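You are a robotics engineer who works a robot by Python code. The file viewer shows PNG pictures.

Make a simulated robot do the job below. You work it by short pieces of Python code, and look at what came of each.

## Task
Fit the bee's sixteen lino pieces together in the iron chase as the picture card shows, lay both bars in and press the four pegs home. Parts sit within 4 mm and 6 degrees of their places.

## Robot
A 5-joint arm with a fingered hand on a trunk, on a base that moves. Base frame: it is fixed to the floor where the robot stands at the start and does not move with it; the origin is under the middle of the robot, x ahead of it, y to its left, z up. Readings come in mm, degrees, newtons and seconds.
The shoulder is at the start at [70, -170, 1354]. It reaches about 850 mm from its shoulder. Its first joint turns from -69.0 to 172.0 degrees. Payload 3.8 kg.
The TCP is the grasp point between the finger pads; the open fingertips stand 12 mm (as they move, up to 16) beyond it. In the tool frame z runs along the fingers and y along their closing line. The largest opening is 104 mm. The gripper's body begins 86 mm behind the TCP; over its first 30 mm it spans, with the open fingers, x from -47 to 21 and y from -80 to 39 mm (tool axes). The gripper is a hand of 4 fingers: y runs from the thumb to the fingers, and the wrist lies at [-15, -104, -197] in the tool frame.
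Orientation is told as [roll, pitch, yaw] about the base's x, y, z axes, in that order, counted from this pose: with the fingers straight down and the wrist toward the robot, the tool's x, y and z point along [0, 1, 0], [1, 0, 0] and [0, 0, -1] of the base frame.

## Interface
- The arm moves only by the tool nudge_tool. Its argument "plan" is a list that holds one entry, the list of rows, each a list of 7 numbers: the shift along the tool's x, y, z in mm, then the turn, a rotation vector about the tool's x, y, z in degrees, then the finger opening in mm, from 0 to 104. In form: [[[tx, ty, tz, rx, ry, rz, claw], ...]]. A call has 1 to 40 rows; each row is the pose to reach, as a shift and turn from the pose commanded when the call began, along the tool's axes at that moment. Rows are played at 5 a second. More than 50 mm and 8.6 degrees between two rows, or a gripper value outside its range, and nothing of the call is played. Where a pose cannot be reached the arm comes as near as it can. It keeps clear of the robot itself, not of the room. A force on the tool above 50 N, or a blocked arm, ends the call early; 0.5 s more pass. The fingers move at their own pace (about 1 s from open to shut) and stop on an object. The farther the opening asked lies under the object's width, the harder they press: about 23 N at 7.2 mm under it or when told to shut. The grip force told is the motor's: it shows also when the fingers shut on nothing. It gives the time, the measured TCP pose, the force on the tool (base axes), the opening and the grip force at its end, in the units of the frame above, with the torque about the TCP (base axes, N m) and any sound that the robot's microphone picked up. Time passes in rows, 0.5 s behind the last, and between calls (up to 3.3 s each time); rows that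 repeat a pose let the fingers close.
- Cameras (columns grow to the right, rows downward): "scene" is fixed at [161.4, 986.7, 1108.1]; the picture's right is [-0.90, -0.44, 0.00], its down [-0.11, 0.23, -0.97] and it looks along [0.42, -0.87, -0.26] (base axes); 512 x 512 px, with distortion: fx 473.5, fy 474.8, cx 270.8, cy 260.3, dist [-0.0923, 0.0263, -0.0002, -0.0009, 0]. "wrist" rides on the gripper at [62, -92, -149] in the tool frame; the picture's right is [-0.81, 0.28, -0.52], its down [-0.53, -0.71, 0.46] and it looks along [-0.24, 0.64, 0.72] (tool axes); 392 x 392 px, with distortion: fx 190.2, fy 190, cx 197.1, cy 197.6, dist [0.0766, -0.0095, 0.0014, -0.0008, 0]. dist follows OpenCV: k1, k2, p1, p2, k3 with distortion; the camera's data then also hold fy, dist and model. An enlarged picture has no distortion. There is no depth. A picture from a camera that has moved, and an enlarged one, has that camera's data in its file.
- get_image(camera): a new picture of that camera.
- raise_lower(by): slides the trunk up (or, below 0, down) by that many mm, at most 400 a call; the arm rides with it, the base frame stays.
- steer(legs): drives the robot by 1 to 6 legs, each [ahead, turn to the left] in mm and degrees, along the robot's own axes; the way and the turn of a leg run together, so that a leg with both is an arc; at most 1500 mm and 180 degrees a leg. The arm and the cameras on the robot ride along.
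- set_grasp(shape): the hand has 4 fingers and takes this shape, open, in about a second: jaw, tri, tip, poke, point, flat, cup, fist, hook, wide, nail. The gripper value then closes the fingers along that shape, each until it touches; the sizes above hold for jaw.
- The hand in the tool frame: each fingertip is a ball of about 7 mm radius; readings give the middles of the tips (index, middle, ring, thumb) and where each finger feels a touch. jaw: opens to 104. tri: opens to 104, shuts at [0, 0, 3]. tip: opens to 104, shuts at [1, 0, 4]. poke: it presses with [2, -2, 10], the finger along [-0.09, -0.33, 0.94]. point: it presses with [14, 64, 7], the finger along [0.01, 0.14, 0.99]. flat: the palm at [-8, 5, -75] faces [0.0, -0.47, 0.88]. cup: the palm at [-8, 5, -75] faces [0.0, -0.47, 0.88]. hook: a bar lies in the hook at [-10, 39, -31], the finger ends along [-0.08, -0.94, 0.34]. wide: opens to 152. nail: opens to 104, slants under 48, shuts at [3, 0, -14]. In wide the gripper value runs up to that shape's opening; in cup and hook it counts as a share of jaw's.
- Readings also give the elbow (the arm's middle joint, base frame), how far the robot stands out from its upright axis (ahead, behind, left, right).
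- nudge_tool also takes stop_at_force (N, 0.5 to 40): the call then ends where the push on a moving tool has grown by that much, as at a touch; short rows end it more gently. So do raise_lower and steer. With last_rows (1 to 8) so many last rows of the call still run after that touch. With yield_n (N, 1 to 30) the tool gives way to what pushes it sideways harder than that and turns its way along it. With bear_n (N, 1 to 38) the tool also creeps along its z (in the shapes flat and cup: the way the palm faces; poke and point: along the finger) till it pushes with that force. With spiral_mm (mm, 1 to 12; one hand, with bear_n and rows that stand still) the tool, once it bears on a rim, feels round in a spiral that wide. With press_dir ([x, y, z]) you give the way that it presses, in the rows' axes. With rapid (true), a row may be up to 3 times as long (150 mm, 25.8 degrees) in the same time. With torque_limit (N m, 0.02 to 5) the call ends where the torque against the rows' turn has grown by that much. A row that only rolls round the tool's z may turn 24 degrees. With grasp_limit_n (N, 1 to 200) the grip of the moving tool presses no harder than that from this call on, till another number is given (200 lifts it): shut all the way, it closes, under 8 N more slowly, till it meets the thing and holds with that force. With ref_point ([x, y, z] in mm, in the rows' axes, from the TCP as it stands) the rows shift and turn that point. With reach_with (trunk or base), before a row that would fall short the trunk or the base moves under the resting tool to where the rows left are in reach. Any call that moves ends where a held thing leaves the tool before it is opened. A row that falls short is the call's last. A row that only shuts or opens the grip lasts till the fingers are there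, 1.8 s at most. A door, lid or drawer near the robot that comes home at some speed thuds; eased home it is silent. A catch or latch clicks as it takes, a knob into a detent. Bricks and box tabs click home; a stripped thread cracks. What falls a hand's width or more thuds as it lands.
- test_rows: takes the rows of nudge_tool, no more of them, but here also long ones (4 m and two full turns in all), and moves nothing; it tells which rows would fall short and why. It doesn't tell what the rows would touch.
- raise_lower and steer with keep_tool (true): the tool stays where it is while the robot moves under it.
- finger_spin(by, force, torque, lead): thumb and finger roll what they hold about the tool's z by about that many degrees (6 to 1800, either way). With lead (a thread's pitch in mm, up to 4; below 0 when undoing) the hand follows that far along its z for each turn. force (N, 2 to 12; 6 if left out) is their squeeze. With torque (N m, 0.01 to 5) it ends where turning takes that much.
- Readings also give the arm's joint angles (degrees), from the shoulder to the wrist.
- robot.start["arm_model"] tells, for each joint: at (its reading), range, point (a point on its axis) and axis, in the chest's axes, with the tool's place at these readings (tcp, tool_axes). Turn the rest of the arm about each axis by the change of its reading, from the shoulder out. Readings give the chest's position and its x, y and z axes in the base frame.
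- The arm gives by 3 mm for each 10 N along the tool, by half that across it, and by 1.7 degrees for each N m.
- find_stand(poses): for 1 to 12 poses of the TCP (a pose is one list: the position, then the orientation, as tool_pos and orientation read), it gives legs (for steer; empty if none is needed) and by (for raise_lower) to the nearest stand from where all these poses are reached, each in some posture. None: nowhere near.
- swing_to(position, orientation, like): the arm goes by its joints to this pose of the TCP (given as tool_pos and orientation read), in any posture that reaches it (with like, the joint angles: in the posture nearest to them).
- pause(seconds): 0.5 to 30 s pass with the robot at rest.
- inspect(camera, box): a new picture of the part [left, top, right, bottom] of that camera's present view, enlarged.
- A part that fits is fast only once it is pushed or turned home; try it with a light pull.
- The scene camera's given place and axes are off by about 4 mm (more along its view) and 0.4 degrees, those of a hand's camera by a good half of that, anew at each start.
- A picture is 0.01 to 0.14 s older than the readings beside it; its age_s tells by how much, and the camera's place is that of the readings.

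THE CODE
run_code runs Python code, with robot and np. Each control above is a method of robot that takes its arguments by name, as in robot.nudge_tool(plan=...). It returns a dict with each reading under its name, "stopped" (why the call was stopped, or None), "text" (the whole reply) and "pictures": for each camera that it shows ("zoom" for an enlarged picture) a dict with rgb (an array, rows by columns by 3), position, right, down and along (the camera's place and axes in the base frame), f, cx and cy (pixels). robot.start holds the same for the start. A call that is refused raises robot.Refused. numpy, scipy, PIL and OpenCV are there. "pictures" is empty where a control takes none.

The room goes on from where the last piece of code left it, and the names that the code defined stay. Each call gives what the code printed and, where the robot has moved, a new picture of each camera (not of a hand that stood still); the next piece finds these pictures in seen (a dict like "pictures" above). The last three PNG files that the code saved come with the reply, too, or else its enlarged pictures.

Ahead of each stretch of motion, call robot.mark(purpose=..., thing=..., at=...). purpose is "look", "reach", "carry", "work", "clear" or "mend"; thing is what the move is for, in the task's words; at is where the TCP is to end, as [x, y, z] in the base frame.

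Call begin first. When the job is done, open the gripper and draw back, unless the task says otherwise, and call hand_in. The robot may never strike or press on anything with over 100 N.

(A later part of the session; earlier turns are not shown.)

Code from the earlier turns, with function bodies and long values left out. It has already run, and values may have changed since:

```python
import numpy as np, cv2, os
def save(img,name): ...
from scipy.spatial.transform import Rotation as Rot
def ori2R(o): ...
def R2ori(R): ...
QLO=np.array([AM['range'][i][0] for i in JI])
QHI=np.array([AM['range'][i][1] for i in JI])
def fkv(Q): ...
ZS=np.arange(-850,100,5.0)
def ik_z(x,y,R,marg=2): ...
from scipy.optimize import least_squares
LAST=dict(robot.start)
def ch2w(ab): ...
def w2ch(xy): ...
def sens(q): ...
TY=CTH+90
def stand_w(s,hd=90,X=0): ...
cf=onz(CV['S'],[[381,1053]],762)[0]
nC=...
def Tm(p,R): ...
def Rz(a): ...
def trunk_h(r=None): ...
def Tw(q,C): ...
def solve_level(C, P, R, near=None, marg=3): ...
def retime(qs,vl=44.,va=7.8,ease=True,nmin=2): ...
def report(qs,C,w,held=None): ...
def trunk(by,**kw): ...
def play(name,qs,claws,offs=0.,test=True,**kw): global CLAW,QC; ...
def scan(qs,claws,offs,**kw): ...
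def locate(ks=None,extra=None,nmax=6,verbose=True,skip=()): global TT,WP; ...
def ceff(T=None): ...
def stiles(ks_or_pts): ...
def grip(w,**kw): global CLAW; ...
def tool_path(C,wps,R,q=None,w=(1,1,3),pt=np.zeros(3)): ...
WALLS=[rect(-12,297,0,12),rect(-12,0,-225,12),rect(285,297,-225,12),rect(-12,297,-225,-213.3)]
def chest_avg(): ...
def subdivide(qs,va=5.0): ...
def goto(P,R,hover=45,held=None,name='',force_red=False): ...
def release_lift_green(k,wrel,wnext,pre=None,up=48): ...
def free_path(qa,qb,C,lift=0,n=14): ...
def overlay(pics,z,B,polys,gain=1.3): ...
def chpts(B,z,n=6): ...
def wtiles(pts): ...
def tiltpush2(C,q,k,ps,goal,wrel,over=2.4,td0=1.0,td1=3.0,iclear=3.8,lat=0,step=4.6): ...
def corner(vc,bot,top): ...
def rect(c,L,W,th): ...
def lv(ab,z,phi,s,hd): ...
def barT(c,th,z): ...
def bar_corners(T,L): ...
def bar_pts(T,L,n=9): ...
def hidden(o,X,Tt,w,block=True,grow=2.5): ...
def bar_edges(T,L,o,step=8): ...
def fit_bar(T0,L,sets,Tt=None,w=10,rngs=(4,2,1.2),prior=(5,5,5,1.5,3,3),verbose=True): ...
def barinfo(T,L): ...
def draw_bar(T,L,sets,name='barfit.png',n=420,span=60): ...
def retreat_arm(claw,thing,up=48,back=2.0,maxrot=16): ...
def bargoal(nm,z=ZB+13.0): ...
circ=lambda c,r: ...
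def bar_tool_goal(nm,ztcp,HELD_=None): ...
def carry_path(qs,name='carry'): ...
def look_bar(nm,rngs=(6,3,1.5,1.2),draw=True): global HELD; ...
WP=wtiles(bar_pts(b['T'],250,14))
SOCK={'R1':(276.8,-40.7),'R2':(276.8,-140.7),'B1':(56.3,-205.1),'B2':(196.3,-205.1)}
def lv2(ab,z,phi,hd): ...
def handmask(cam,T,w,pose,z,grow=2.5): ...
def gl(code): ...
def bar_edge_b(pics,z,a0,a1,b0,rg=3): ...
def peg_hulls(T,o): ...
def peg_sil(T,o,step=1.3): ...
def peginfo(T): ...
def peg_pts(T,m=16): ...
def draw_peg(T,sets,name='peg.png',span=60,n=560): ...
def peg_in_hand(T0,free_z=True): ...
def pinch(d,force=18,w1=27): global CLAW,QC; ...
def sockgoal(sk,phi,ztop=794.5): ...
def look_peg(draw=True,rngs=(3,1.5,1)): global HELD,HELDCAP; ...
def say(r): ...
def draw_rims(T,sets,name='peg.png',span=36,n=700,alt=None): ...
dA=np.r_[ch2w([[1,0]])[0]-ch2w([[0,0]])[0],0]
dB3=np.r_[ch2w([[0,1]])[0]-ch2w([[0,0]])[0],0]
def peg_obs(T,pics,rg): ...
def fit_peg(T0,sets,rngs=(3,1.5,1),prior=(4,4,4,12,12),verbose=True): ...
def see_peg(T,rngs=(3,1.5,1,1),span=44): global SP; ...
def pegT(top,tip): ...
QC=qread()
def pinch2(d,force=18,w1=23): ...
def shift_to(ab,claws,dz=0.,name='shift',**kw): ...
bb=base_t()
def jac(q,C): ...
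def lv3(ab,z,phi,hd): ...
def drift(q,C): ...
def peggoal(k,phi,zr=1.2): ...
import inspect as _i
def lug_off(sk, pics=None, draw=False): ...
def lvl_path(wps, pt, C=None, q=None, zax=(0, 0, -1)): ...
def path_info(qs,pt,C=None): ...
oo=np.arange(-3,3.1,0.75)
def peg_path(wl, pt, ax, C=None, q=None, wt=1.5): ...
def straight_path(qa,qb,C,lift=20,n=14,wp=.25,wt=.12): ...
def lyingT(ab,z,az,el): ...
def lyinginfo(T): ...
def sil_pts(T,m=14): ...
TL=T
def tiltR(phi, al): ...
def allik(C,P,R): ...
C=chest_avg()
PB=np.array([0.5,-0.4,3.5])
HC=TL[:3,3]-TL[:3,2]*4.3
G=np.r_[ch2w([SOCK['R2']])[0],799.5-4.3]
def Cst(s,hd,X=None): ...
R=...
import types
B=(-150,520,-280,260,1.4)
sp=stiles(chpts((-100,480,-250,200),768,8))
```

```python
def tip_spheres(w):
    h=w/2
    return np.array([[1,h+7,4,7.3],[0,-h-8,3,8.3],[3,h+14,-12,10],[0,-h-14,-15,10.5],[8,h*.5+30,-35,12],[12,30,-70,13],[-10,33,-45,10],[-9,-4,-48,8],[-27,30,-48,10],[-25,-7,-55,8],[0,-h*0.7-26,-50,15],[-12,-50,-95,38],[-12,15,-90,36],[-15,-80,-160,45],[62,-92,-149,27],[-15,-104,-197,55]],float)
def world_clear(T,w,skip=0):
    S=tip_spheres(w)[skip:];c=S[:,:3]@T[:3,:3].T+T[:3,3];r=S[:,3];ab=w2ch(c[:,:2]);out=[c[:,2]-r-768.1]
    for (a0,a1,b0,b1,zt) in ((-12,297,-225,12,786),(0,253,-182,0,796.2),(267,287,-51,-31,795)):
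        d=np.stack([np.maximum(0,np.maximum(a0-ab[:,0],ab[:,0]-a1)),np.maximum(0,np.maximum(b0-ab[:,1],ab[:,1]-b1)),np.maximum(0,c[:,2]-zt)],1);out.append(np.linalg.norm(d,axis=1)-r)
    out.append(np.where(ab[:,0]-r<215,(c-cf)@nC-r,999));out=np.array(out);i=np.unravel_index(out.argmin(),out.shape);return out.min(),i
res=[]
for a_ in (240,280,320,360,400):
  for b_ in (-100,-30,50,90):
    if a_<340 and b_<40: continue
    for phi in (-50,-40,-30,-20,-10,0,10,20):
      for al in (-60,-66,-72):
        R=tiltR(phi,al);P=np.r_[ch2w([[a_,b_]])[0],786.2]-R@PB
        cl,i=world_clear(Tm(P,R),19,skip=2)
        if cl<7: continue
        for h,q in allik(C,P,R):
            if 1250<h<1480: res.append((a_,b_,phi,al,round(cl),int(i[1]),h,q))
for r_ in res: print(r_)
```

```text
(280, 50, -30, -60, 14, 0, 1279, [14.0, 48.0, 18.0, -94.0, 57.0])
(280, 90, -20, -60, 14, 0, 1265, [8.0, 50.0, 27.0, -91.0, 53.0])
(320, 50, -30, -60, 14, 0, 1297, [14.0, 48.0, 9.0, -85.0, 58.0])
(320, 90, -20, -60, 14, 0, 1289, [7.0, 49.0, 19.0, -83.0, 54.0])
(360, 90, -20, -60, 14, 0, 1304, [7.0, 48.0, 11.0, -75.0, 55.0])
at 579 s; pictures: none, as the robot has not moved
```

```python
res=[]
for a_ in (200,240,280,320,360,400):
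  for b_ in (-160,-100,-30,50,90):
    if a_<340 and b_<40: continue
    for phi in range(-70,141,10):
      for al in (-56,-61):
        R=tiltR(phi,al);P=np.r_[ch2w([[a_,b_]])[0],786.2]-R@PB
        cl,i=world_clear(Tm(P,R),19,skip=2)
        if cl<6: continue
        for h,q in allik(C,P,R):
            if 1150<h<1485: res.append((a_,b_,phi,al,round(cl),int(i[1]),h,q))
for r_ in res: print(r_)
def pickR(az,al,gam):
    R=tiltR(az,al);return Rot.from_rotvec(TL[:3,2]*gam,degrees=True).as_matrix()@R
for gam in (-12,-8,-4,0,4,8,12):
    for al in (0,3,6,10,14,18,22,26):
        R=pickR(2.2,al,gam);s_=allik(C,HC-R@PB,R)
        if s_: print('pick',gam,al,s_,R2ori(R).round())
```

```text
(200, 50, -40, -56, 15, 0, 1195, [25.0, 53.0, 24.0, -111.0, 58.0])
(200, 50, -30, -56, 15, 0, 1234, [17.0, 50.0, 31.0, -107.0, 58.0])
(200, 90, -30, -56, 15, 0, 1163, [20.0, 57.0, 33.0, -110.0, 50.0])
(200, 90, -20, -56, 15, 0, 1210, [13.0, 53.0, 39.0, -104.0, 51.0])
(200, 90, -10, -56, 10, 12, 1238, [5.0, 51.0, 47.0, -99.0, 52.0])
(200, 90, 130, -56, 15, 0, 1327, [-20.0, 47.0, 9.0, 72.0, -18.0])
(200, 90, 140, -56, 15, 0, 1286, [-28.0, 52.0, 15.0, 78.0, -17.0])
(200, 90, 140, -61, 11, 12, 1278, [-24.0, 50.0, 8.0, 83.0, -22.0])
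(240, 50, -50, -56, 15, 0, 1184, [31.0, 57.0, 8.0, -106.0, 59.0])
(240, 50, -40, -56, 15, 0, 1234, [25.0, 52.0, 13.0, -100.0, 59.0])
(240, 50, -40, -61, 11, 12, 1201, [22.0, 53.0, 20.0, -108.0, 55.0])
(240, 50, -30, -56, 15, 0, 1275, [17.0, 48.0, 22.0, -96.0, 60.0])
(240, 50, -30, -61, 11, 12, 1241, [14.0, 50.0, 28.0, -105.0, 55.0])
(240, 90, -40, -56, 15, 0, 1160, [25.0, 59.0, 19.0, -106.0, 52.0])
(240, 90, -30, -56, 15, 0, 1217, [19.0, 54.0, 22.0, -99.0, 53.0])
(240, 90, -30, -61, 11, 12, 1177, [16.0, 56.0, 29.0, -107.0, 48.0])
(240, 90, -20, -56, 15, 0, 1257, [11.0, 51.0, 30.0, -94.0, 54.0])
(240, 90, -20, -61, 11, 12, 1220, [9.0, 53.0, 36.0, -102.0, 50.0])
(240, 90, -10, -56, 10, 12, 1282, [2.0, 49.0, 41.0, -91.0, 55.0])
(240, 90, 130, -61, 11, 12, 1306, [165.0, 134.0, 9.0, -88.0, 157.0])
(240, 90, 140, -56, 15, 0, 1271, [-28.0, 51.0, 7.0, 86.0, -18.0])
(280, 50, -50, -61, 11, 12, 1177, [28.0, 58.0, 5.0, -105.0, 54.0])
(280, 50, -40, -61, 11, 12, 1230, [22.0, 53.0, 10.0, -99.0, 55.0])
(280, 50, -30, -56, 15, 0, 1300, [16.0, 47.0, 13.0, -87.0, 60.0])
(280, 50, -30, -61, 11, 12, 1273, [14.0, 48.0, 19.0, -95.0, 57.0])
(280, 90, -40, -56, 15, 0, 1193, [25.0, 58.0, 9.0, -96.0, 53.0])
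(280, 90, -40, -61, 11, 12, 1160, [22.0, 60.0, 15.0, -104.0, 48.0])
(280, 90, -30, -56, 15, 0, 1247, [18.0, 53.0, 13.0, -89.0, 54.0])
(280, 90, -30, -61, 11, 12, 1217, [16.0, 54.0, 19.0, -97.0, 50.0])
(280, 90, -20, -56, 15, 0, 1289, [10.0, 49.0, 22.0, -85.0, 56.0])
(280, 90, -20, -61, 11, 12, 1259, [8.0, 51.0, 28.0, -93.0, 52.0])
(280, 90, -10, -56, 10, 12, 1313, [-0.0, 47.0, 34.0, -83.0, 57.0])
(280, 90, 130, -56, 15, 0, 1297, [160.0, 133.0, 9.0, -89.0, 162.0])
(280, 90, 130, -61, 11, 12, 1287, [165.0, 134.0, 18.0, -96.0, 158.0])
(280, 90, 140, -61, 11, 12, 1242, [156.0, 130.0, 10.0, -101.0, 158.0])
(320, 50, -30, -61, 11, 12, 1293, [14.0, 48.0, 10.0, -86.0, 57.0])
(320, 50, 130, -56, 9, 0, 1318, [161.0, 138.0, 17.0, -97.0, 157.0])
(320, 50, 130, -61, 9, 0, 1300, [166.0, 138.0, 27.0, -105.0, 154.0])
(320, 50, 140, -56, 12, 0, 1279, [151.0, 134.0, 6.0, -99.0, 157.0])
(320, 50, 140, -61, 11, 12, 1268, [156.0, 135.0, 15.0, -106.0, 153.0])
(320, 90, -40, -61, 11, 12, 1183, [22.0, 59.0, 6.0, -95.0, 49.0])
(320, 90, -30, -61, 11, 12, 1240, [16.0, 53.0, 10.0, -88.0, 51.0])
(320, 90, -20, -56, 15, 0, 1309, [9.0, 48.0, 14.0, -77.0, 57.0])
(320, 90, -20, -61, 11, 12, 1284, [7.0, 49.0, 20.0, -84.0, 54.0])
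(320, 90, -10, -56, 10, 12, 1336, [-2.0, 46.0, 28.0, -76.0, 59.0])
(320, 90, 130, -56, 15, 0, 1273, [159.0, 133.0, 18.0, -99.0, 162.0])
(320, 90, 130, -61, 11, 12, 1255, [165.0, 132.0, 27.0, -106.0, 159.0])
(320, 90, 140, -56, 15, 0, 1225, [152.0, 129.0, 12.0, -105.0, 162.0])
(320, 90, 140, -61, 11, 12, 1211, [156.0, 129.0, 20.0, -111.0, 159.0])
(360, -160, 140, -56, 15, 0, 1419, [-32.0, 22.0, 7.0, 89.0, -47.0])
(360, -100, 10, -56, 7, 12, 1265, [-51.0, 45.0, 111.0, -111.0, 82.0])
(360, -30, 140, -56, 15, 0, 1335, [150.0, 144.0, 6.0, -100.0, 147.0])
(360, 50, 130, -56, 15, 0, 1285, [160.0, 137.0, 26.0, -107.0, 158.0])
(360, 50, 140, -56, 15, 0, 1249, [151.0, 134.0, 16.0, -109.0, 157.0])
(360, 90, -20, -56, 15, 0, 1319, [9.0, 48.0, 6.0, -68.0, 57.0])
(360, 90, -20, -61, 11, 12, 1300, [6.0, 49.0, 12.0, -76.0, 54.0])
(360, 90, -10, -56, 10, 12, 1351, [-3.0, 45.0, 22.0, -69.0, 60.0])
(360, 90, 130, -56, 15, 0, 1232, [159.0, 131.0, 28.0, -109.0, 164.0])
(400, -160, -10, -56, 7, 12, 1352, [-39.0, 30.0, 91.0, -109.0, 86.0])
(400, -100, 10, -56, 7, 12, 1267, [-57.0, 45.0, 111.0, -107.0, 87.0])
(400, -30, 140, -56, 15, 0, 1306, [150.0, 144.0, 16.0, -110.0, 147.0])
(400, 50, 20, -56, 7, 12, 1300, [-55.0, 53.0, 85.0, -77.0, 81.0])
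(400, 90, -10, -56, 10, 12, 1360, [-4.0, 44.0, 15.0, -61.0, 61.0])
pick -12 14 [(1354, [-61.0, 58.0, 68.0, -9.0, 149.0])] [ 14.  11. -10.]
pick -12 18 [(1382, [-52.0, 51.0, 58.0, -3.0, 141.0])] [ 18.  11. -10.]
pick -12 22 [(1409, [-42.0, 46.0, 45.0, 6.0, 134.0])] [ 22.  11. -10.]
pick -12 26 [(1425, [-33.0, 42.0, 31.0, 16.0, 130.0])] [ 26.  11. -10.]
pick -8 10 [(1357, [-60.0, 58.0, 71.0, -16.0, 144.0])] [10.  8. -9.]
pick -8 14 [(1398, [-48.0, 49.0, 57.0, -8.0, 133.0])] [14.  8. -9.]
pick -8 18 [(1435, [-35.0, 42.0, 38.0, 5.0, 124.0])] [18.  8. -9.]
pick -8 22 [(1446, [-26.0, 39.0, 22.0, 17.0, 120.0])] [22.  8. -9.]
pick -8 26 [(1440, [-20.0, 39.0, 9.0, 27.0, 119.0])] [26.  8. -9.]
pick -4 6 [(1362, [-58.0, 57.0, 72.0, -23.0, 138.0])] [ 6.  4. -8.]
pick -4 10 [(1455, [-29.0, 40.0, 36.0, -3.0, 114.0])] [10.  4. -8.]
pick -4 14 [(1467, [-19.0, 38.0, 15.0, 12.0, 109.0])] [14.  4. -8.]
pick 0 0 [(1417, [-41.0, 46.0, 60.0, -26.0, 116.0])] [ 0.  0. -7.]
at 579 s; pictures: none, as the robot has not moved
```

```python
for gam in (-5,-6,-7,-8,-10,-12):
    for al in (14,18,22,26,30,34,38):
        R=pickR(2.2,al,gam);s_=allik(C,HC-R@PB,R)
        if s_: print('pick',gam,al,s_)
res=[]
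for a_ in (200,240,280,320,360):
  for b_ in (-100,-30,50,90):
    if a_<340 and b_<40: continue
    for phi in range(-40,131,10):
      for al in (-40,):
        R=tiltR(phi,al);P=np.r_[ch2w([[a_,b_]])[0],786.2]-R@PB
        cl,i=world_clear(Tm(P,R),19,skip=2)
        if cl<6: continue
        for h,q in allik(C,P,R):
            if 1320<h<1485 and q[0]<60: res.append((a_,b_,phi,al,round(cl),int(i[1]),h,q))
for r_ in res: print(r_)
```

```text
pick -5 14 [(1459, [-26.0, 39.0, 27.0, 6.0, 114.0])]
pick -5 18 [(1459, [-18.0, 38.0, 12.0, 18.0, 112.0])]
pick -6 14 [(1441, [-34.0, 42.0, 40.0, -1.0, 120.0])]
pick -6 18 [(1456, [-23.0, 39.0, 21.0, 13.0, 115.0])]
pick -6 22 [(1450, [-18.0, 38.0, 8.0, 24.0, 114.0])]
pick -7 14 [(1418, [-42.0, 45.0, 50.0, -5.0, 127.0])]
pick -7 18 [(1448, [-29.0, 40.0, 29.0, 9.0, 119.0])]
pick -7 22 [(1450, [-21.0, 39.0, 15.0, 20.0, 117.0])]
pick -8 14 [(1398, [-48.0, 49.0, 57.0, -8.0, 133.0])]
pick -8 18 [(1435, [-35.0, 42.0, 38.0, 5.0, 124.0])]
pick -8 22 [(1446, [-26.0, 39.0, 22.0, 17.0, 120.0])]
pick -8 26 [(1440, [-20.0, 39.0, 9.0, 27.0, 119.0])]
pick -10 14 [(1371, [-56.0, 54.0, 64.0, -9.0, 142.0])]
pick -10 18 [(1406, [-45.0, 47.0, 51.0, -1.0, 133.0])]
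pick -10 22 [(1430, [-34.0, 42.0, 35.0, 10.0, 127.0])]
pick -10 26 [(1437, [-26.0, 40.0, 20.0, 22.0, 124.0])]
pick -10 30 [(1430, [-20.0, 39.0, 8.0, 32.0, 123.0])]
pick -12 14 [(1354, [-61.0, 58.0, 68.0, -9.0, 149.0])]
pick -12 18 [(1382, [-52.0, 51.0, 58.0, -3.0, 141.0])]
pick -12 22 [(1409, [-42.0, 46.0, 45.0, 6.0, 134.0])]
pick -12 26 [(1425, [-33.0, 42.0, 31.0, 16.0, 130.0])]
pick -12 30 [(1427, [-26.0, 40.0, 17.0, 27.0, 128.0])]
pick -12 34 [(1418, [-20.0, 39.0, 6.0, 37.0, 127.0])]
(200, 50, -30, -40, 17, 1, 1339, [23.0, 44.0, 11.0, -79.0, 71.0])
(200, 50, -20, -40, 15, 1, 1365, [13.0, 42.0, 23.0, -77.0, 70.0])
(200, 50, -10, -40, 12, 1, 1375, [3.0, 41.0, 38.0, -78.0, 69.0])
(200, 50, 0, -40, 10, 1, 1371, [-6.0, 42.0, 51.0, -78.0, 68.0])
(200, 50, 10, -40, 9, 1, 1359, [-15.0, 45.0, 64.0, -77.0, 67.0])
(200, 50, 20, -40, 9, 1, 1342, [-24.0, 48.0, 75.0, -74.0, 67.0])
(200, 50, 30, -40, 9, 1, 1321, [-34.0, 53.0, 84.0, -71.0, 69.0])
(200, 90, -20, -40, 18, 0, 1325, [18.0, 47.0, 18.0, -76.0, 65.0])
(200, 90, -10, -40, 18, 0, 1350, [9.0, 45.0, 29.0, -73.0, 64.0])
(200, 90, 0, -40, 18, 0, 1360, [-0.0, 45.0, 40.0, -71.0, 63.0])
(200, 90, 10, -40, 18, 0, 1360, [-10.0, 46.0, 52.0, -69.0, 63.0])
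(200, 90, 20, -40, 18, 0, 1350, [-19.0, 48.0, 62.0, -66.0, 63.0])
(200, 90, 30, -40, 18, 0, 1334, [-29.0, 52.0, 72.0, -62.0, 65.0])
(200, 90, 100, -40, 18, 0, 1419, [-12.0, 41.0, 10.0, 43.0, 0.0])
(200, 90, 110, -40, 18, 0, 1391, [-23.0, 45.0, 23.0, 45.0, 1.0])
(200, 90, 120, -40, 18, 0, 1356, [-31.0, 50.0, 30.0, 50.0, 1.0])
(240, 50, -20, -40, 15, 1, 1388, [13.0, 41.0, 16.0, -69.0, 71.0])
(240, 50, -10, -40, 12, 1, 1401, [1.0, 40.0, 32.0, -70.0, 71.0])
(240, 50, 0, -40, 10, 1, 1395, [-10.0, 41.0, 48.0, -72.0, 70.0])
(240, 50, 10, -40, 9, 1, 1378, [-20.0, 44.0, 62.0, -72.0, 70.0])
(240, 50, 20, -40, 9, 1, 1354, [-30.0, 48.0, 75.0, -71.0, 71.0])
(240, 50, 30, -40, 9, 1, 1324, [-42.0, 55.0, 86.0, -68.0, 75.0])
(240, 90, -20, -40, 18, 0, 1347, [17.0, 46.0, 10.0, -67.0, 65.0])
(240, 90, -10, -40, 18, 0, 1374, [8.0, 44.0, 22.0, -65.0, 65.0])
(240, 90, 0, -40, 18, 0, 1384, [-3.0, 43.0, 36.0, -64.0, 65.0])
(240, 90, 10, -40, 18, 0, 1379, [-14.0, 45.0, 50.0, -64.0, 66.0])
(240, 90, 20, -40, 18, 0, 1364, [-24.0, 48.0, 62.0, -62.0, 67.0])
(240, 90, 30, -40, 18, 0, 1338, [-36.0, 53.0, 74.0, -60.0, 70.0])
(240, 90, 110, -40, 18, 0, 1388, [-23.0, 44.0, 14.0, 53.0, 0.0])
(240, 90, 120, -40, 18, 0, 1354, [-31.0, 48.0, 22.0, 57.0, -0.0])
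(280, 50, -20, -40, 15, 1, 1402, [12.0, 41.0, 8.0, -61.0, 71.0])
(280, 50, -10, -40, 12, 1, 1420, [-0.0, 39.0, 26.0, -63.0, 72.0])
(280, 50, 0, -40, 10, 1, 1413, [-13.0, 40.0, 45.0, -66.0, 73.0])
(280, 50, 10, -40, 9, 1, 1391, [-25.0, 43.0, 61.0, -67.0, 73.0])
(280, 50, 20, -40, 9, 1, 1360, [-36.0, 49.0, 75.0, -67.0, 76.0])
(280, 50, 120, -40, 8, 2, 1386, [-29.0, 43.0, 15.0, 63.0, -6.0])
(280, 50, 130, -40, 7, 0, 1352, [-38.0, 47.0, 24.0, 66.0, -7.0])
(280, 90, -10, -40, 18, 0, 1391, [7.0, 43.0, 15.0, -57.0, 66.0])
(280, 90, 0, -40, 18, 0, 1402, [-6.0, 43.0, 31.0, -58.0, 67.0])
(280, 90, 10, -40, 18, 0, 1394, [-18.0, 44.0, 48.0, -59.0, 69.0])
(280, 90, 20, -40, 18, 0, 1371, [-30.0, 48.0, 62.0, -58.0, 71.0])
(280, 90, 30, -40, 18, 0, 1335, [-44.0, 55.0, 76.0, -57.0, 77.0])
(280, 90, 110, -40, 18, 0, 1375, [-22.0, 44.0, 5.0, 61.0, -0.0])
(280, 90, 120, -40, 18, 0, 1345, [-31.0, 48.0, 13.0, 66.0, -1.0])
(320, 50, -10, -40, 13, 1, 1433, [-2.0, 39.0, 20.0, -56.0, 73.0])
(320, 50, 0, -40, 13, 1, 1426, [-16.0, 40.0, 42.0, -61.0, 75.0])
(320, 50, 10, -40, 15, 1, 1399, [-29.0, 43.0, 61.0, -63.0, 77.0])
(320, 50, 20, -40, 17, 1, 1359, [-43.0, 50.0, 77.0, -64.0, 81.0])
(320, 50, 120, -40, 11, 0, 1370, [-29.0, 42.0, 7.0, 71.0, -7.0])
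(320, 50, 130, -40, 11, 0, 1338, [-38.0, 46.0, 15.0, 75.0, -8.0])
(320, 90, -10, -40, 18, 0, 1400, [6.0, 43.0, 7.0, -49.0, 67.0])
(320, 90, 0, -40, 18, 0, 1415, [-8.0, 42.0, 27.0, -52.0, 69.0])
(320, 90, 10, -40, 18, 0, 1403, [-22.0, 44.0, 46.0, -54.0, 71.0])
(320, 90, 20, -40, 18, 0, 1373, [-36.0, 49.0, 63.0, -55.0, 76.0])
(320, 90, 30, -40, 18, 0, 1323, [-54.0, 59.0, 80.0, -55.0, 86.0])
(360, -100, -10, -40, 18, 0, 1434, [-31.0, 31.0, 72.0, -83.0, 92.0])
(360, -100, 0, -40, 18, 0, 1371, [-44.0, 37.0, 93.0, -90.0, 93.0])
(360, -100, 130, -40, 18, 0, 1441, [-37.0, 29.0, 21.0, 68.0, -25.0])
(360, -30, -20, -40, 18, 0, 1478, [-1.0, 32.0, 14.0, -56.0, 84.0])
(360, -30, -10, -40, 18, 0, 1462, [-19.0, 33.0, 45.0, -67.0, 85.0])
(360, -30, 0, -40, 18, 0, 1417, [-34.0, 37.0, 69.0, -74.0, 86.0])
(360, -30, 10, -40, 18, 0, 1365, [-48.0, 44.0, 88.0, -77.0, 89.0])
(360, -30, 130, -40, 18, 0, 1394, [-38.0, 36.0, 16.0, 74.0, -18.0])
(360, 50, -10, -40, 18, 0, 1440, [-3.0, 38.0, 14.0, -49.0, 74.0])
(360, 50, 0, -40, 18, 0, 1435, [-19.0, 39.0, 39.0, -56.0, 77.0])
(360, 50, 10, -40, 18, 0, 1402, [-34.0, 43.0, 61.0, -60.0, 80.0])
(360, 50, 20, -40, 18, 0, 1352, [-51.0, 51.0, 79.0, -61.0, 87.0])
(360, 90, 0, -40, 18, 0, 1423, [-10.0, 41.0, 22.0, -46.0, 71.0])
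(360, 90, 10, -40, 18, 0, 1408, [-26.0, 43.0, 45.0, -50.0, 74.0])
(360, 90, 20, -40, 18, 0, 1368, [-43.0, 49.0, 65.0, -52.0, 81.0])
at 579 s; pictures: none, as the robot has not moved
```

```python
for gam,al in ((-7,18),(-7,20),(-8,20),(-8,19),(-7.5,18)):
    R=pickR(2.2,al,gam);print('pick',gam,al,allik(C,HC-R@PB,R),world_clear(Tm(HC-R@PB,R),24,skip=2))
for a_,b_ in ((300,55),(320,55),(340,50),(360,30)):
    for phi in (-10,-5,0,5,10):
        R=tiltR(phi,-48);P=np.r_[ch2w([[a_,b_]])[0],786.2]-R@PB
        R0_=tiltR(phi,0);P0_=np.r_[ch2w([[a_,b_]])[0],792]
        print(a_,b_,phi,allik(C,P,R),world_clear(Tm(P,R),28,skip=2)[0].round(),'level',allik(C,P0_,R0_))
```

```text
pick -7 18 [(1448, [-29.0, 40.0, 29.0, 9.0, 119.0])] (np.float64(10.152801131247951), (np.int64(1), np.int64(1)))
pick -7 20 [(1451, [-25.0, 39.0, 21.0, 15.0, 118.0])] (np.float64(10.021370166289042), (np.int64(1), np.int64(1)))
pick -8 20 [(1443, [-30.0, 40.0, 29.0, 11.0, 122.0])] (np.float64(10.494456123824712), (np.int64(1), np.int64(1)))
pick -8 19 [(1440, [-32.0, 41.0, 33.0, 8.0, 123.0])] (np.float64(10.564903281809087), (np.int64(1), np.int64(1)))
pick -7.5 18 [(1442, [-32.0, 41.0, 34.0, 6.0, 122.0])] (np.float64(10.393950328297901), (np.int64(1), np.int64(1)))
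300 55 -10 [(1390, [-3.0, 41.0, 30.0, -72.0, 67.0])] 12.0 level [(1493, [-13.0, 37.0, 18.0, -13.0, 106.0])]
300 55 -5 [(1389, [-9.0, 41.0, 40.0, -73.0, 68.0])] 11.0 level []
300 55 0 [(1383, [-15.0, 42.0, 49.0, -74.0, 68.0])] 10.0 level [(1446, [-36.0, 43.0, 51.0, -23.0, 113.0])]
300 55 5 [(1373, [-21.0, 43.0, 57.0, -75.0, 69.0])] 9.0 level []
300 55 10 [(1361, [-27.0, 45.0, 65.0, -75.0, 70.0])] 8.0 level []
320 55 -10 [(1398, [-3.0, 41.0, 27.0, -68.0, 68.0])] 12.0 level []
320 55 -5 [(1397, [-10.0, 41.0, 37.0, -70.0, 69.0])] 12.0 level [(1465, [-30.0, 40.0, 41.0, -20.0, 113.0])]
320 55 0 [(1391, [-16.0, 42.0, 47.0, -71.0, 70.0])] 12.0 level [(1397, [-51.0, 50.0, 67.0, -28.0, 127.0]), (1373, [-58.0, 55.0, 73.0, -31.0, 134.0])]
320 55 5 [(1380, [-23.0, 43.0, 56.0, -73.0, 70.0])] 12.0 level []
320 55 10 [(1367, [-29.0, 45.0, 64.0, -73.0, 71.0])] 13.0 level []
340 50 -10 [(1408, [-5.0, 40.0, 26.0, -65.0, 69.0])] 17.0 level []
340 50 -5 [(1406, [-12.0, 40.0, 37.0, -68.0, 70.0])] 17.0 level [(1429, [-44.0, 45.0, 57.0, -26.0, 123.0])]
340 50 0 [(1398, [-19.0, 41.0, 47.0, -70.0, 71.0])] 17.0 level []
340 50 5 [(1386, [-25.0, 43.0, 56.0, -71.0, 72.0])] 17.0 level []
340 50 10 [(1370, [-32.0, 45.0, 65.0, -72.0, 74.0])] 17.0 level []
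360 30 -10 [(1423, [-9.0, 38.0, 29.0, -66.0, 73.0])] 17.0 level [(1419, [-50.0, 45.0, 66.0, -32.0, 131.0])]
360 30 -5 [(1417, [-16.0, 38.0, 41.0, -69.0, 74.0])] 17.0 level []
360 30 0 [(1404, [-24.0, 40.0, 52.0, -71.0, 75.0])] 17.0 level []
360 30 5 [(1388, [-31.0, 42.0, 62.0, -73.0, 76.0])] 17.0 level []
360 30 10 [(1368, [-37.0, 44.0, 71.0, -74.0, 77.0])] 17.0 level []
at 579 s; pictures: none, as the robot has not moved
```

```python
GAM,AL=-7.5,19
RP=pickR(2.2,AL,GAM)
nup=np.cross(TL[:3,2],RP[:,1]);nup*=np.sign(nup[2])
def lying_goal(TL,RP,s=4.4,up=1.0):
    n_=np.cross(TL[:3,2],RP[:,1]);n_*=np.sign(n_[2])/np.linalg.norm(n_)
    return TL[:3,3]-TL[:3,2]*s+n_*up-RP@PB
Pg=lying_goal(TL,RP)
C=chest_avg();q,dh=solve_level(C,Pg,RP);print(q,dh,trunk_h(),sens(q))
for w in (30,24,15):
    h=w/2;pts=np.array([[1,h+7,4],[0,-h-8,3],[-4,h+11,11.8],[-4,-h-12,11.8]])@RP.T+Pg;print(w,(pts[:,2]-768.1-[7.3,8,0,0]).round(1))
up=dh+32;C2=C.copy();C2[2,3]+=up
qs=retime(free_path(QC,q,C2,lift=0),vl=30,va=7.5);report(qs,C2,30);path_info(qs,np.zeros(3),C2)
```

```text
[-29.42  40.37  29.63   9.51 120.7 ] 78.55701373926789 1368.0 [ 0.21 -1.47 11.22 -3.    2.06]
30 [ 1.8  7.3 -0.3  6.3]
24 [2.2 6.9 0.  5.9]
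15 [2.7 6.4 0.6 5.3]
rows 13 lowest [928.0, 918.0, 904.0, 890.0, 876.0, 864.0, 854.0, 845.0, 839.0, 832.0, 821.0, 808.0, 802.0] card 105.0 tilt 20.0 elbow X,z max 447.0 1357.0
    [280.8  66.1] 940.9 [ 3.5  4.8 64.3]
    [281.2  68.4] 931.1 [ 3.4  4.1 59.5]
    [282.9  70.3] 916.3 [ 3.6  3.4 52.3]
    [285.4  71. ] 901.9 [ 4.2  2.9 45.1]
    [288.5  71.2] 888.5 [ 5.   2.7 37.9]
    [292.   71.4] 876.4 [ 6.1  2.6 30.8]
    [295.8  72.3] 865.9 [ 7.3  2.7 23.7]
    [299.2  74.5] 857.6 [ 8.7  2.8 16.7]
    [301.1  77.5] 851.0 [10.5  2.9  9.7]
    [300.6  78.1] 844.0 [12.9  3.3  3. ]
    [297.4  71.2] 833.2 [15.8  4.6 -3.3]
    [294.6  59. ] 821.6 [17.9  6.2 -7.1]
    [292.9  51.7] 815.4 [18.9  7.1 -8.8]
at 579 s; pictures: none, as the robot has not moved
```

```python
Pg=lying_goal(TL,RP,up=1.6);q,dh=solve_level(C,Pg,RP);up=dh+30;C2=C.copy();C2[2,3]+=up
robot.mark(purpose='mend',thing='fourth peg, lying on its side',at=[float(v) for v in Pg])
trunk(up)
qs=retime(free_path(QC,q,C2,lift=0),vl=30,va=7.5);s_=np.array(scan(qs,30,oo));print(s_);assert (s_==0).any()
o=oo[s_==0].mean();o=0 if abs(o)<.5 else o
r=play('over',qs,30,o*np.minimum(1,(np.arange(len(qs))+1)/2),grasp_limit_n=10);say(r)
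def see_lying(T,prior=(3,3,3,10,10),span=60):
    locate(extra=sil_pts(T));sp=stiles(sil_pts(T));T=fit_peg(T,[sp,WP],rngs=(3,1.5,1),prior=prior);draw_peg(T,[sp,WP],span=span);H=np.linalg.inv(TT)@T
    print('  ',lyinginfo(T),'| head centre in tool',(H[:3,3]-H[:3,2]*4.4).round(1),'axis',H[:3,2].round(2));return T
TL=see_lying(TL)
```

```text
trunk 109.0 t 580.5 stop None pos [645.0, 10.0, 943.3] ori [3.6, 5.2, 66.6] F [0.4, -0.1, -0.4] w 0.0 ff 9.8
[0 0 0 0 0 0 0 0 0]
over t 583.7 stop None pos [630.2, 2.1, 814.8] ori [19.0, 7.2, -8.8] F [-0.6, 0.2, 0.3] w 27.4 ff 0.1
  dq [-0.03  0.   -0.04  0.16  0.16]
   wrist_force: [-0.6, 0.2, 0.3] | torque: [0.01, 0.0, 0.0] | gripper_width: 27.4 | finger_force: 0.1 | fingertips: [[-0.2, 21.9, 3.9], [-9.0, -3.4, -46.9], [-24.9, -7.3, -55.7], [0.3, -22.7, 2.9]]
locate [('redR', 0.9), ('orTR', 0.5)] tool [630.15   1.01 815.4 ] [18.98  7.16 -8.83] vs reading [-0.05 -1.09  0.6 ]
  peg top [296.2  51.2] z 780.3 tip [275.1  50.3] tilt 73.2 [(40, 39), (0, 0), (19, 19), (51, 51), (12, 0), (12, 12)]
   top [296.2  51.2] z 780.3 az 2.6 el 16.8 | head centre in tool [-10.7   3.6  34.6] axis [-0.81  0.01 -0.59]
at 584 s; pictures: scene, wrist, peg.png
```

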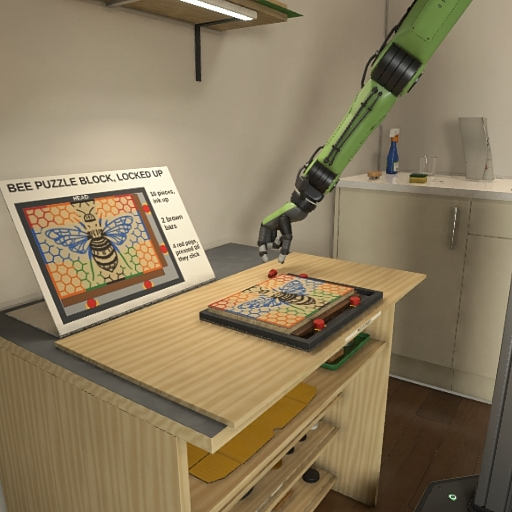

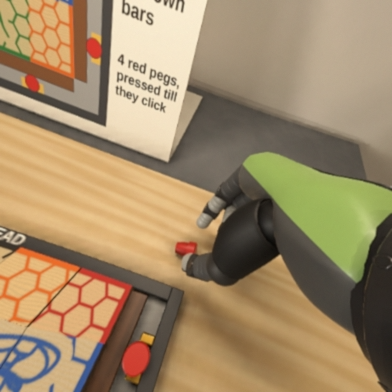

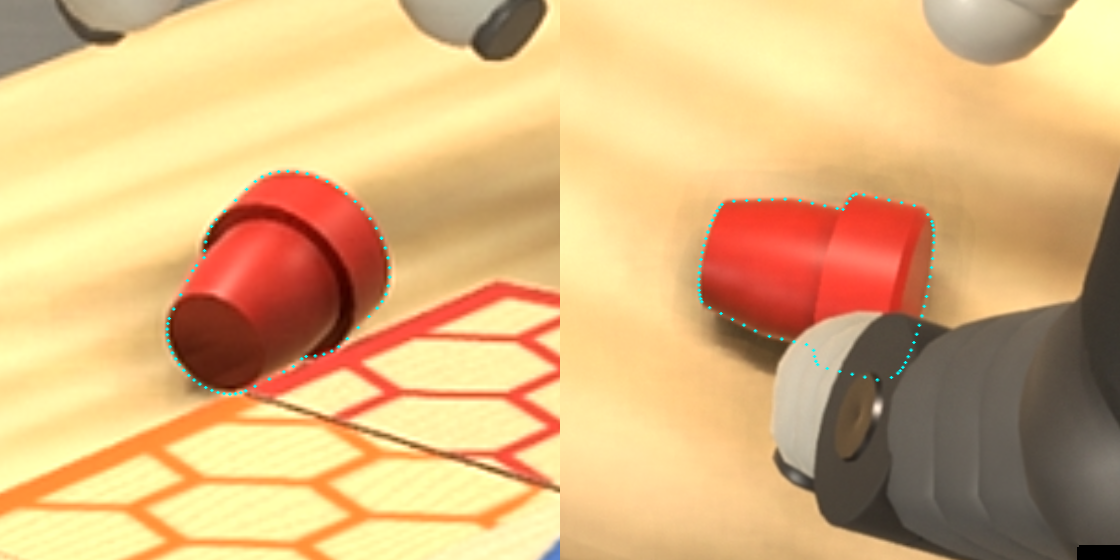

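```python
Pg=lying_goal(TL,TT[:3,:3],up=1.6);D=Pg-TT[:3,3];print(D,D@dA,D@dB3)
assert np.hypot(*D[:2])<2.5
trunk(D[2]+2.0);say(LAST)
TL=see_lying(TL)
Pg=lying_goal(TL,TT[:3,:3],up=1.6);D=Pg-TT[:3,3];print(D,D@dA,D@dB3)
```

```text
[  0.01   0.03 -31.74] -0.02845536742344165 0.009570351139097726
trunk -29.7 t 584.7 stop None pos [630.1, 2.3, 786.1] ori [19.0, 7.2, -8.8] F [0.5, 0.6, -1.0] w 27.4 ff 0.1
   wrist_force: [0.5, 0.6, -1.0] | torque: [0.03, 0.01, 0.02] | gripper_width: 27.4 | finger_force: 0.1 | fingertips: [[-0.2, 21.9, 3.9], [-9.0, -3.4, -46.9], [-24.9, -7.3, -55.7], [0.3, -22.7, 2.9]]
locate [('redR', 0.6)] tool [630.14   1.29 785.99] [18.99  7.19 -8.75] vs reading [ 0.04 -1.01 -0.11]
  peg top [296.1  51.2] z 780.5 tip [275.1  50.4] tilt 72.9 [(44, 42), (0, 0), (20, 20), (61, 46), (18, 2), (15, 14)]
   top [296.1  51.2] z 780.5 az 2.1 el 17.1 | head centre in tool [-1.3 -0.   6.8] axis [-0.81 -0.   -0.59]
[ 0.06 -0.17 -2.19] 0.15718899882848325 0.08341650967612381
at 585 s; pictures: scene, wrist, peg.png
```

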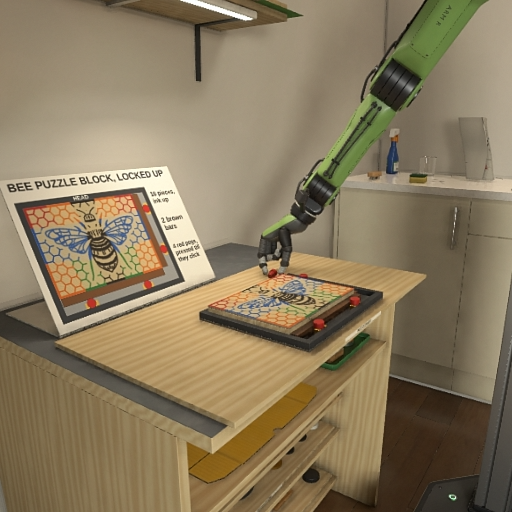

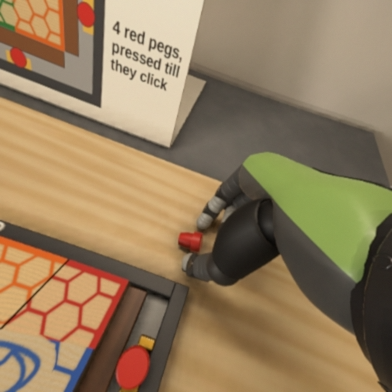

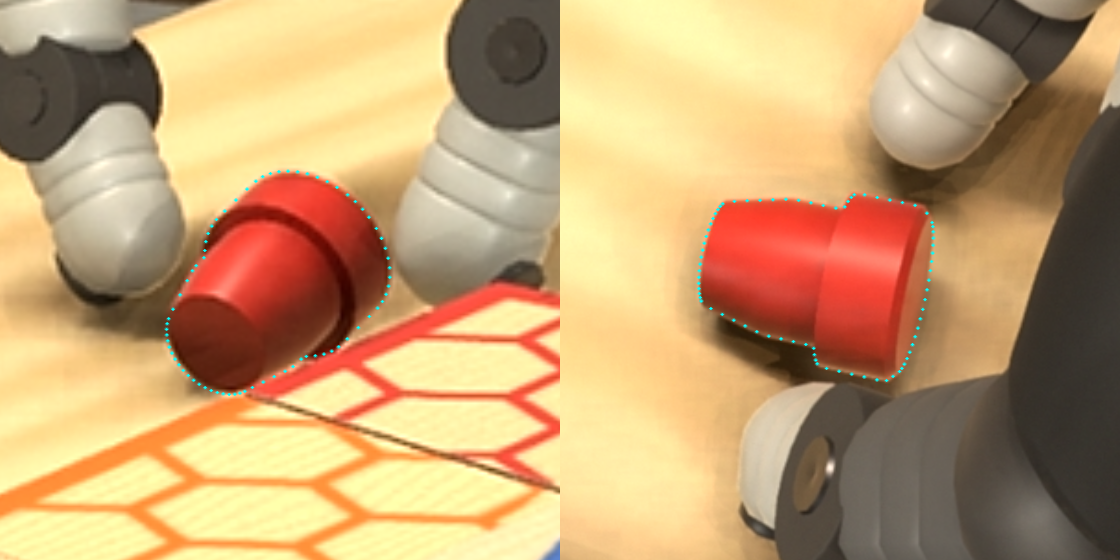

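```python
trunk(-2.2);say(LAST)
r=grip(0,grasp_limit_n=10);say(r)
TL2=see_lying(TL)
```

```text
trunk -2.2 t 585.3 stop None pos [631.0, 0.7, 783.4] ori [19.0, 7.1, -8.7] F [-0.7, -0.6, 2.2] w 27.6 ff 0.1
   wrist_force: [-0.7, -0.6, 2.2] | torque: [-0.03, -0.06, -0.01] | gripper_width: 27.6 | finger_force: 0.1 | fingertips: [[-0.2, 21.9, 3.9], [-9.0, -3.4, -46.9], [-24.9, -7.3, -55.7], [0.3, -22.7, 2.9]] | touch: [[-5.2, 22.1, 10.6], -, -, -]
grip t 586.4 stop None pos [630.7, 1.5, 784.7] ori [19.0, 7.2, -8.8] F [0.5, -0.1, -1.2] w 14.5 ff 4.1
  tips [0.0, 14.2, 4.5] [-0.5, -14.6, 3.3] touch [[-0.3, 9.1, 4.1], None, None, [0.5, -9.1, 2.8]]
   wrist_force: [0.5, -0.1, -1.2] | mean force: [0.58, 0.05, 1.72] | torque: [0.01, -0.01, 0.0] | gripper_width: 14.5 | finger_force: 4.1 | fingertips: [[0.0, 14.2, 4.5], [-9.0, -3.1, -49.1], [-25.7, -7.0, -57.0], [-0.5, -14.6, 3.3]] | touch: [[-0.3, 9.1, 4.1], -, -, [0.5, -9.1, 2.8]]
locate [('redR', 0.5)] tool [630.47   1.38 783.01] [19.01  7.2  -8.72] vs reading [-0.23 -0.12 -1.69]
  peg top [296.2  52.2] z 780.4 tip [275.1  50.6] tilt 74.2 [(40, 36), (0, 0), (12, 12), (48, 42), (13, 0), (11, 11)]
   top [296.2  52.2] z 780.4 az 4.6 el 15.8 | head centre in tool [-0.5  0.1  3.9] axis [-0.82  0.04 -0.58]
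at 586 s; pictures: scene, wrist, peg.png
```

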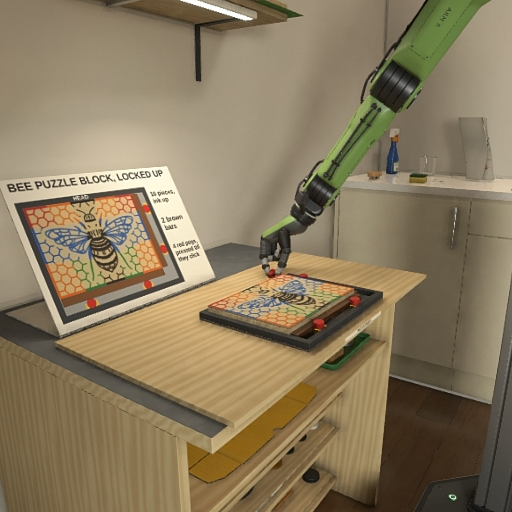

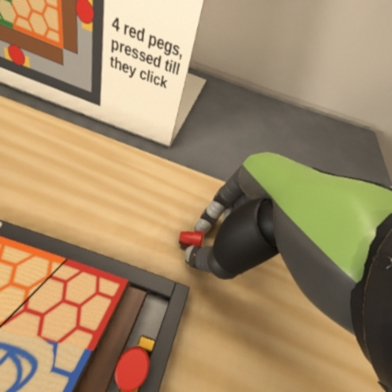

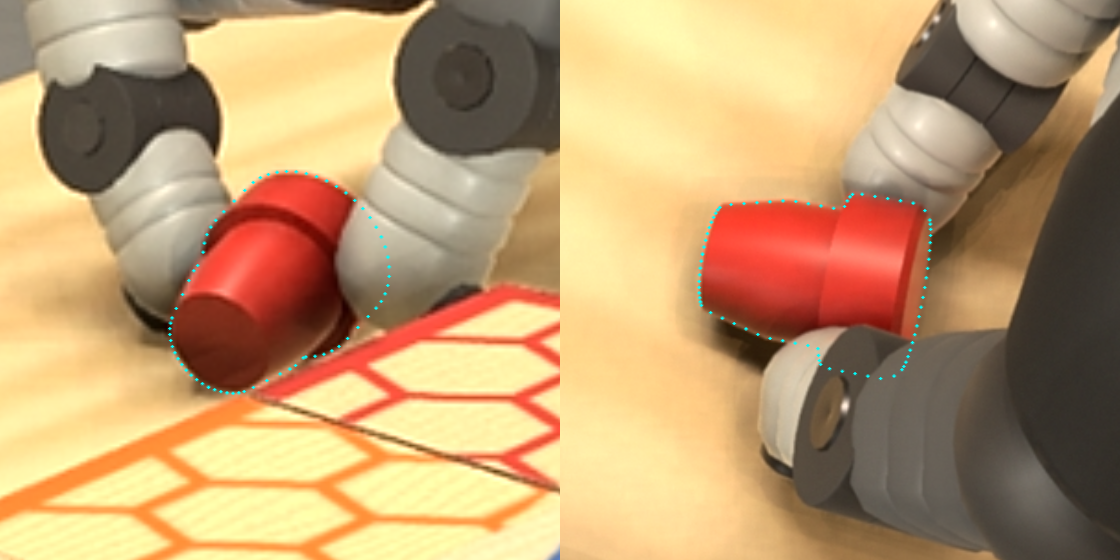

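```python
HELD=np.linalg.inv(TT)@TL2;tipT=HELD[:3,3]-HELD[:3,2]*22
hp=np.array([[x,y,z] for x in(-9,9) for y in(-9,9) for z in (0,-22)])@HELD[:3,:3].T+HELD[:3,3]
C=chest_avg();print(trunk_h())
for a_,b_ in ((340,-60),(360,-60),(380,-60),(340,-100),(360,-100),(380,-100),(360,-140),(390,-140)):
    print(a_,b_)
    for phi in (-10,-5,0,5,10):
        R=tiltR(phi,-49);P=np.r_[ch2w([[a_,b_]])[0],769]-R@tipT;s_=allik(C,P,R)
        if s_: print('   stand',phi,s_,world_clear(Tm(P,R),28,skip=2)[0].round())
    for phi in (-35,-30,-25,-20,-15):
        s_=allik(C,np.r_[ch2w([[a_,b_]])[0],792],tiltR(phi,0))
        if s_: print('   level',phi,s_)
```

```text
1446.0
340 -60
   stand -10 [(1418, [-21.0, 33.0, 60.0, -87.0, 81.0])] 14.0
   stand -5 [(1394, [-28.0, 36.0, 71.0, -91.0, 81.0])] 12.0
   stand 0 [(1369, [-34.0, 38.0, 81.0, -93.0, 81.0])] 10.0
   stand 5 [(1343, [-40.0, 41.0, 90.0, -95.0, 81.0])] 9.0
   stand 10 [(1319, [-46.0, 44.0, 98.0, -96.0, 83.0])] 6.0
   level -35 [(1509, [-30.0, 30.0, 54.0, -48.0, 134.0])]
   level -30 [(1479, [-38.0, 33.0, 66.0, -51.0, 135.0])]
   level -25 [(1446, [-46.0, 36.0, 77.0, -54.0, 136.0])]
   level -20 [(1409, [-54.0, 42.0, 87.0, -55.0, 139.0])]
360 -60
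   stand -10 [(1425, [-23.0, 33.0, 58.0, -84.0, 81.0])] 16.0
   stand -5 [(1400, [-30.0, 35.0, 70.0, -88.0, 82.0])] 16.0
   stand 0 [(1373, [-36.0, 38.0, 81.0, -91.0, 82.0])] 16.0
   stand 5 [(1347, [-43.0, 41.0, 90.0, -93.0, 83.0])] 16.0
   stand 10 [(1321, [-49.0, 45.0, 98.0, -94.0, 85.0])] 16.0
   level -35 [(1506, [-33.0, 30.0, 54.0, -46.0, 136.0])]
   level -30 [(1473, [-41.0, 33.0, 68.0, -50.0, 137.0])]
   level -25 [(1436, [-50.0, 38.0, 79.0, -53.0, 139.0])]
   level -20 [(1390, [-60.0, 45.0, 91.0, -55.0, 144.0])]
380 -60
   stand -10 [(1431, [-25.0, 33.0, 57.0, -82.0, 82.0])] 16.0
   stand -5 [(1405, [-32.0, 35.0, 70.0, -86.0, 83.0])] 16.0
   stand 0 [(1377, [-39.0, 38.0, 80.0, -88.0, 84.0])] 16.0
   stand 5 [(1349, [-45.0, 41.0, 90.0, -90.0, 85.0])] 16.0
   stand 10 [(1321, [-52.0, 45.0, 98.0, -92.0, 87.0])] 16.0
   level -35 [(1502, [-35.0, 30.0, 55.0, -45.0, 137.0])]
   level -30 [(1465, [-45.0, 34.0, 69.0, -49.0, 139.0])]
   level -25 [(1421, [-55.0, 39.0, 82.0, -52.0, 142.0])]
340 -100
   stand -10 [(1402, [-27.0, 32.0, 73.0, -95.0, 84.0])] 14.0
   stand -5 [(1372, [-33.0, 35.0, 84.0, -99.0, 84.0])] 12.0
   stand 0 [(1343, [-39.0, 38.0, 94.0, -102.0, 84.0])] 10.0
   stand 5 [(1315, [-44.0, 41.0, 102.0, -104.0, 84.0])] 9.0
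   stand 10 [(1289, [-50.0, 45.0, 110.0, -105.0, 85.0])] 8.0
   level -35 [(1467, [-41.0, 31.0, 76.0, -61.0, 140.0])]
   level -30 [(1433, [-48.0, 35.0, 86.0, -63.0, 141.0])]
   level -25 [(1396, [-56.0, 40.0, 96.0, -65.0, 143.0])]
360 -100
   stand -10 [(1409, [-29.0, 32.0, 72.0, -93.0, 85.0])] 16.0
   stand -5 [(1377, [-35.0, 34.0, 83.0, -97.0, 85.0])] 16.0
   stand 0 [(1347, [-41.0, 37.0, 93.0, -99.0, 85.0])] 16.0
   stand 5 [(1318, [-47.0, 41.0, 102.0, -101.0, 86.0])] 16.0
   stand 10 [(1290, [-53.0, 45.0, 110.0, -103.0, 88.0])] 16.0
   level -35 [(1462, [-44.0, 31.0, 77.0, -59.0, 142.0])]
   level -30 [(1423, [-52.0, 36.0, 88.0, -62.0, 143.0])]
   level -25 [(1381, [-61.0, 42.0, 99.0, -64.0, 147.0])]
380 -100
   stand -10 [(1414, [-31.0, 31.0, 71.0, -90.0, 86.0])] 16.0
   stand -5 [(1382, [-38.0, 34.0, 83.0, -94.0, 86.0])] 16.0
   stand 0 [(1350, [-44.0, 37.0, 93.0, -97.0, 87.0])] 16.0
   stand 5 [(1319, [-50.0, 41.0, 102.0, -99.0, 88.0])] 16.0
   stand 10 [(1289, [-56.0, 45.0, 110.0, -100.0, 90.0])] 16.0
   level -35 [(1454, [-48.0, 32.0, 79.0, -58.0, 144.0])]
   level -30 [(1411, [-57.0, 37.0, 91.0, -61.0, 146.0])]
360 -140
   stand -10 [(1381, [-34.0, 31.0, 86.0, -102.0, 88.0])] 16.0
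   stand -5 [(1345, [-40.0, 34.0, 97.0, -106.0, 88.0])] 16.0
   stand 0 [(1311, [-46.0, 37.0, 106.0, -109.0, 88.0])] 16.0
   stand 5 [(1280, [-51.0, 41.0, 115.0, -111.0, 89.0])] 16.0
   level -35 [(1406, [-54.0, 34.0, 97.0, -71.0, 148.0])]
   level -30 [(1365, [-62.0, 39.0, 107.0, -73.0, 151.0])]
390 -140
   stand -10 [(1389, [-38.0, 30.0, 85.0, -98.0, 90.0])] 16.0
   stand -5 [(1350, [-44.0, 34.0, 96.0, -102.0, 90.0])] 16.0
   stand 0 [(1314, [-50.0, 37.0, 106.0, -105.0, 91.0])] 16.0
   stand 5 [(1280, [-56.0, 41.0, 115.0, -107.0, 92.0])] 16.0
   stand 10 [(1248, [-63.0, 46.0, 123.0, -109.0, 95.0])] 16.0
   level -35 [(1387, [-61.0, 36.0, 101.0, -69.0, 152.0])]
at 586 s; pictures: none, as the robot has not moved
```

```python
SPOT=np.array([352.,-88.]);RS=tiltR(-9,-49);PS=np.r_[ch2w([SPOT])[0],768.9]-RS@tipT
C=ceff();qS,dh=solve_level(C,PS,RS);print(qS,dh)
P0=TT[:3,3].copy()
ql=tool_path(C,[P0+[0,0,z] for z in (2.5,9,20,33)],TT[:3,:3],w=(1,1,1))
def clear_path(qa,qb,C,zmin,n=14,wp=.06):
    Ta,Tb=Tw(qa,C),Tw(qb,C);u=np.linspace(0,1,n+1)[1:-1];pr=Ta[:3,3]+u[:,None]*(Tb[:3,3]-Ta[:3,3])
    need=np.minimum(zmin,np.minimum(Ta[2,3]+u*200,Tb[2,3]+(1-u)*200))
    def f(x):
        Q=np.r_[[qa],x.reshape(-1,5),[qb]];p,R,_=fkv(Q[1:-1]);p=p@C[:3,:3].T+C[:3,3]
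        return np.r_[np.diff(Q,axis=0).ravel(),np.diff(Q,2,axis=0).ravel()*2,((p-pr)*wp).ravel(),np.minimum(0,p[:,2]-need)*1.5]
    lo,hi=np.tile(QLO+2,n-1),np.tile(QHI-2,n-1)
    s=least_squares(f,np.clip((qa+u[:,None]*(qb-qa)).ravel(),lo+.1,hi-.1),bounds=(lo,hi),max_nfev=100)
    return np.r_[[qa],s.x.reshape(-1,5),[qb]]
fp=clear_path(ql[-1],qS,C,845)
qs=np.r_[ql,retime(fp,vl=22,va=6.5)[1:]]
for q_ in qs:
    T=Tw(q_,C);X=T[:3,:3]@tipT+T[:3,3];print(w2ch(X[:2])[0].round(),X[2].round(),R2ori(T[:3,:3]).round(),'peg tilt',np.degrees(np.arccos((T[:3,:3]@HELD[:3,2])[2])).round(),'clear',world_clear(T,15)[0].round())
print(scan(qs,0,oo))
```

```text
[-27.6   32.62  70.62 -92.17  83.47] -38.50640476873506
[275.  51.] 777.0 [19.  7. -9.] peg tilt 74.0 clear 5.0
[275.  50.] 783.0 [19.  8. -9.] peg tilt 74.0 clear 11.0
[275.  50.] 794.0 [18.  8. -9.] peg tilt 74.0 clear 21.0
[275.  50.] 807.0 [18.  9. -9.] peg tilt 73.0 clear 30.0
[273.  68.] 817.0 [14.  6. -7.] peg tilt 69.0 clear 47.0
[270.  85.] 827.0 [ 9.  2. -6.] peg tilt 64.0 clear 59.0
[273.  90.] 831.0 [ 3. -1. -4.] peg tilt 58.0 clear 65.0
[281.  85.] 831.0 [-3. -3. -3.] peg tilt 52.0 clear 65.0
[290.  76.] 829.0 [-8. -5. -3.] peg tilt 46.0 clear 64.0
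[301.  65.] 828.0 [-14.  -6.  -4.] peg tilt 40.0 clear 60.0
[312.  51.] 827.0 [-20.  -7.  -4.] peg tilt 35.0 clear 56.0
[323.  34.] 826.0 [-26.  -7.  -6.] peg tilt 29.0 clear 56.0
[333.  16.] 826.0 [-32.  -7.  -8.] peg tilt 23.0 clear 61.0
[343.  -4.] 826.0 [-37.  -6. -10.] peg tilt 18.0 clear 65.0
[350. -24.] 825.0 [-42.  -5. -13.] peg tilt 13.0 clear 65.0
[353. -46.] 821.0 [-46.  -4. -15.] peg tilt 9.0 clear 61.0
[353. -67.] 815.0 [-48.  -2. -16.] peg tilt 7.0 clear 55.0
[353. -81.] 810.0 [-49.  -1. -17.] peg tilt 6.0 clear 51.0
[352. -88.] 807.0 [-49.  -0. -18.] peg tilt 6.0 clear 48.0
[0, 0, 0, 0, 0, 0, 0, 0, 0]
at 586 s; pictures: scene, wrist
```

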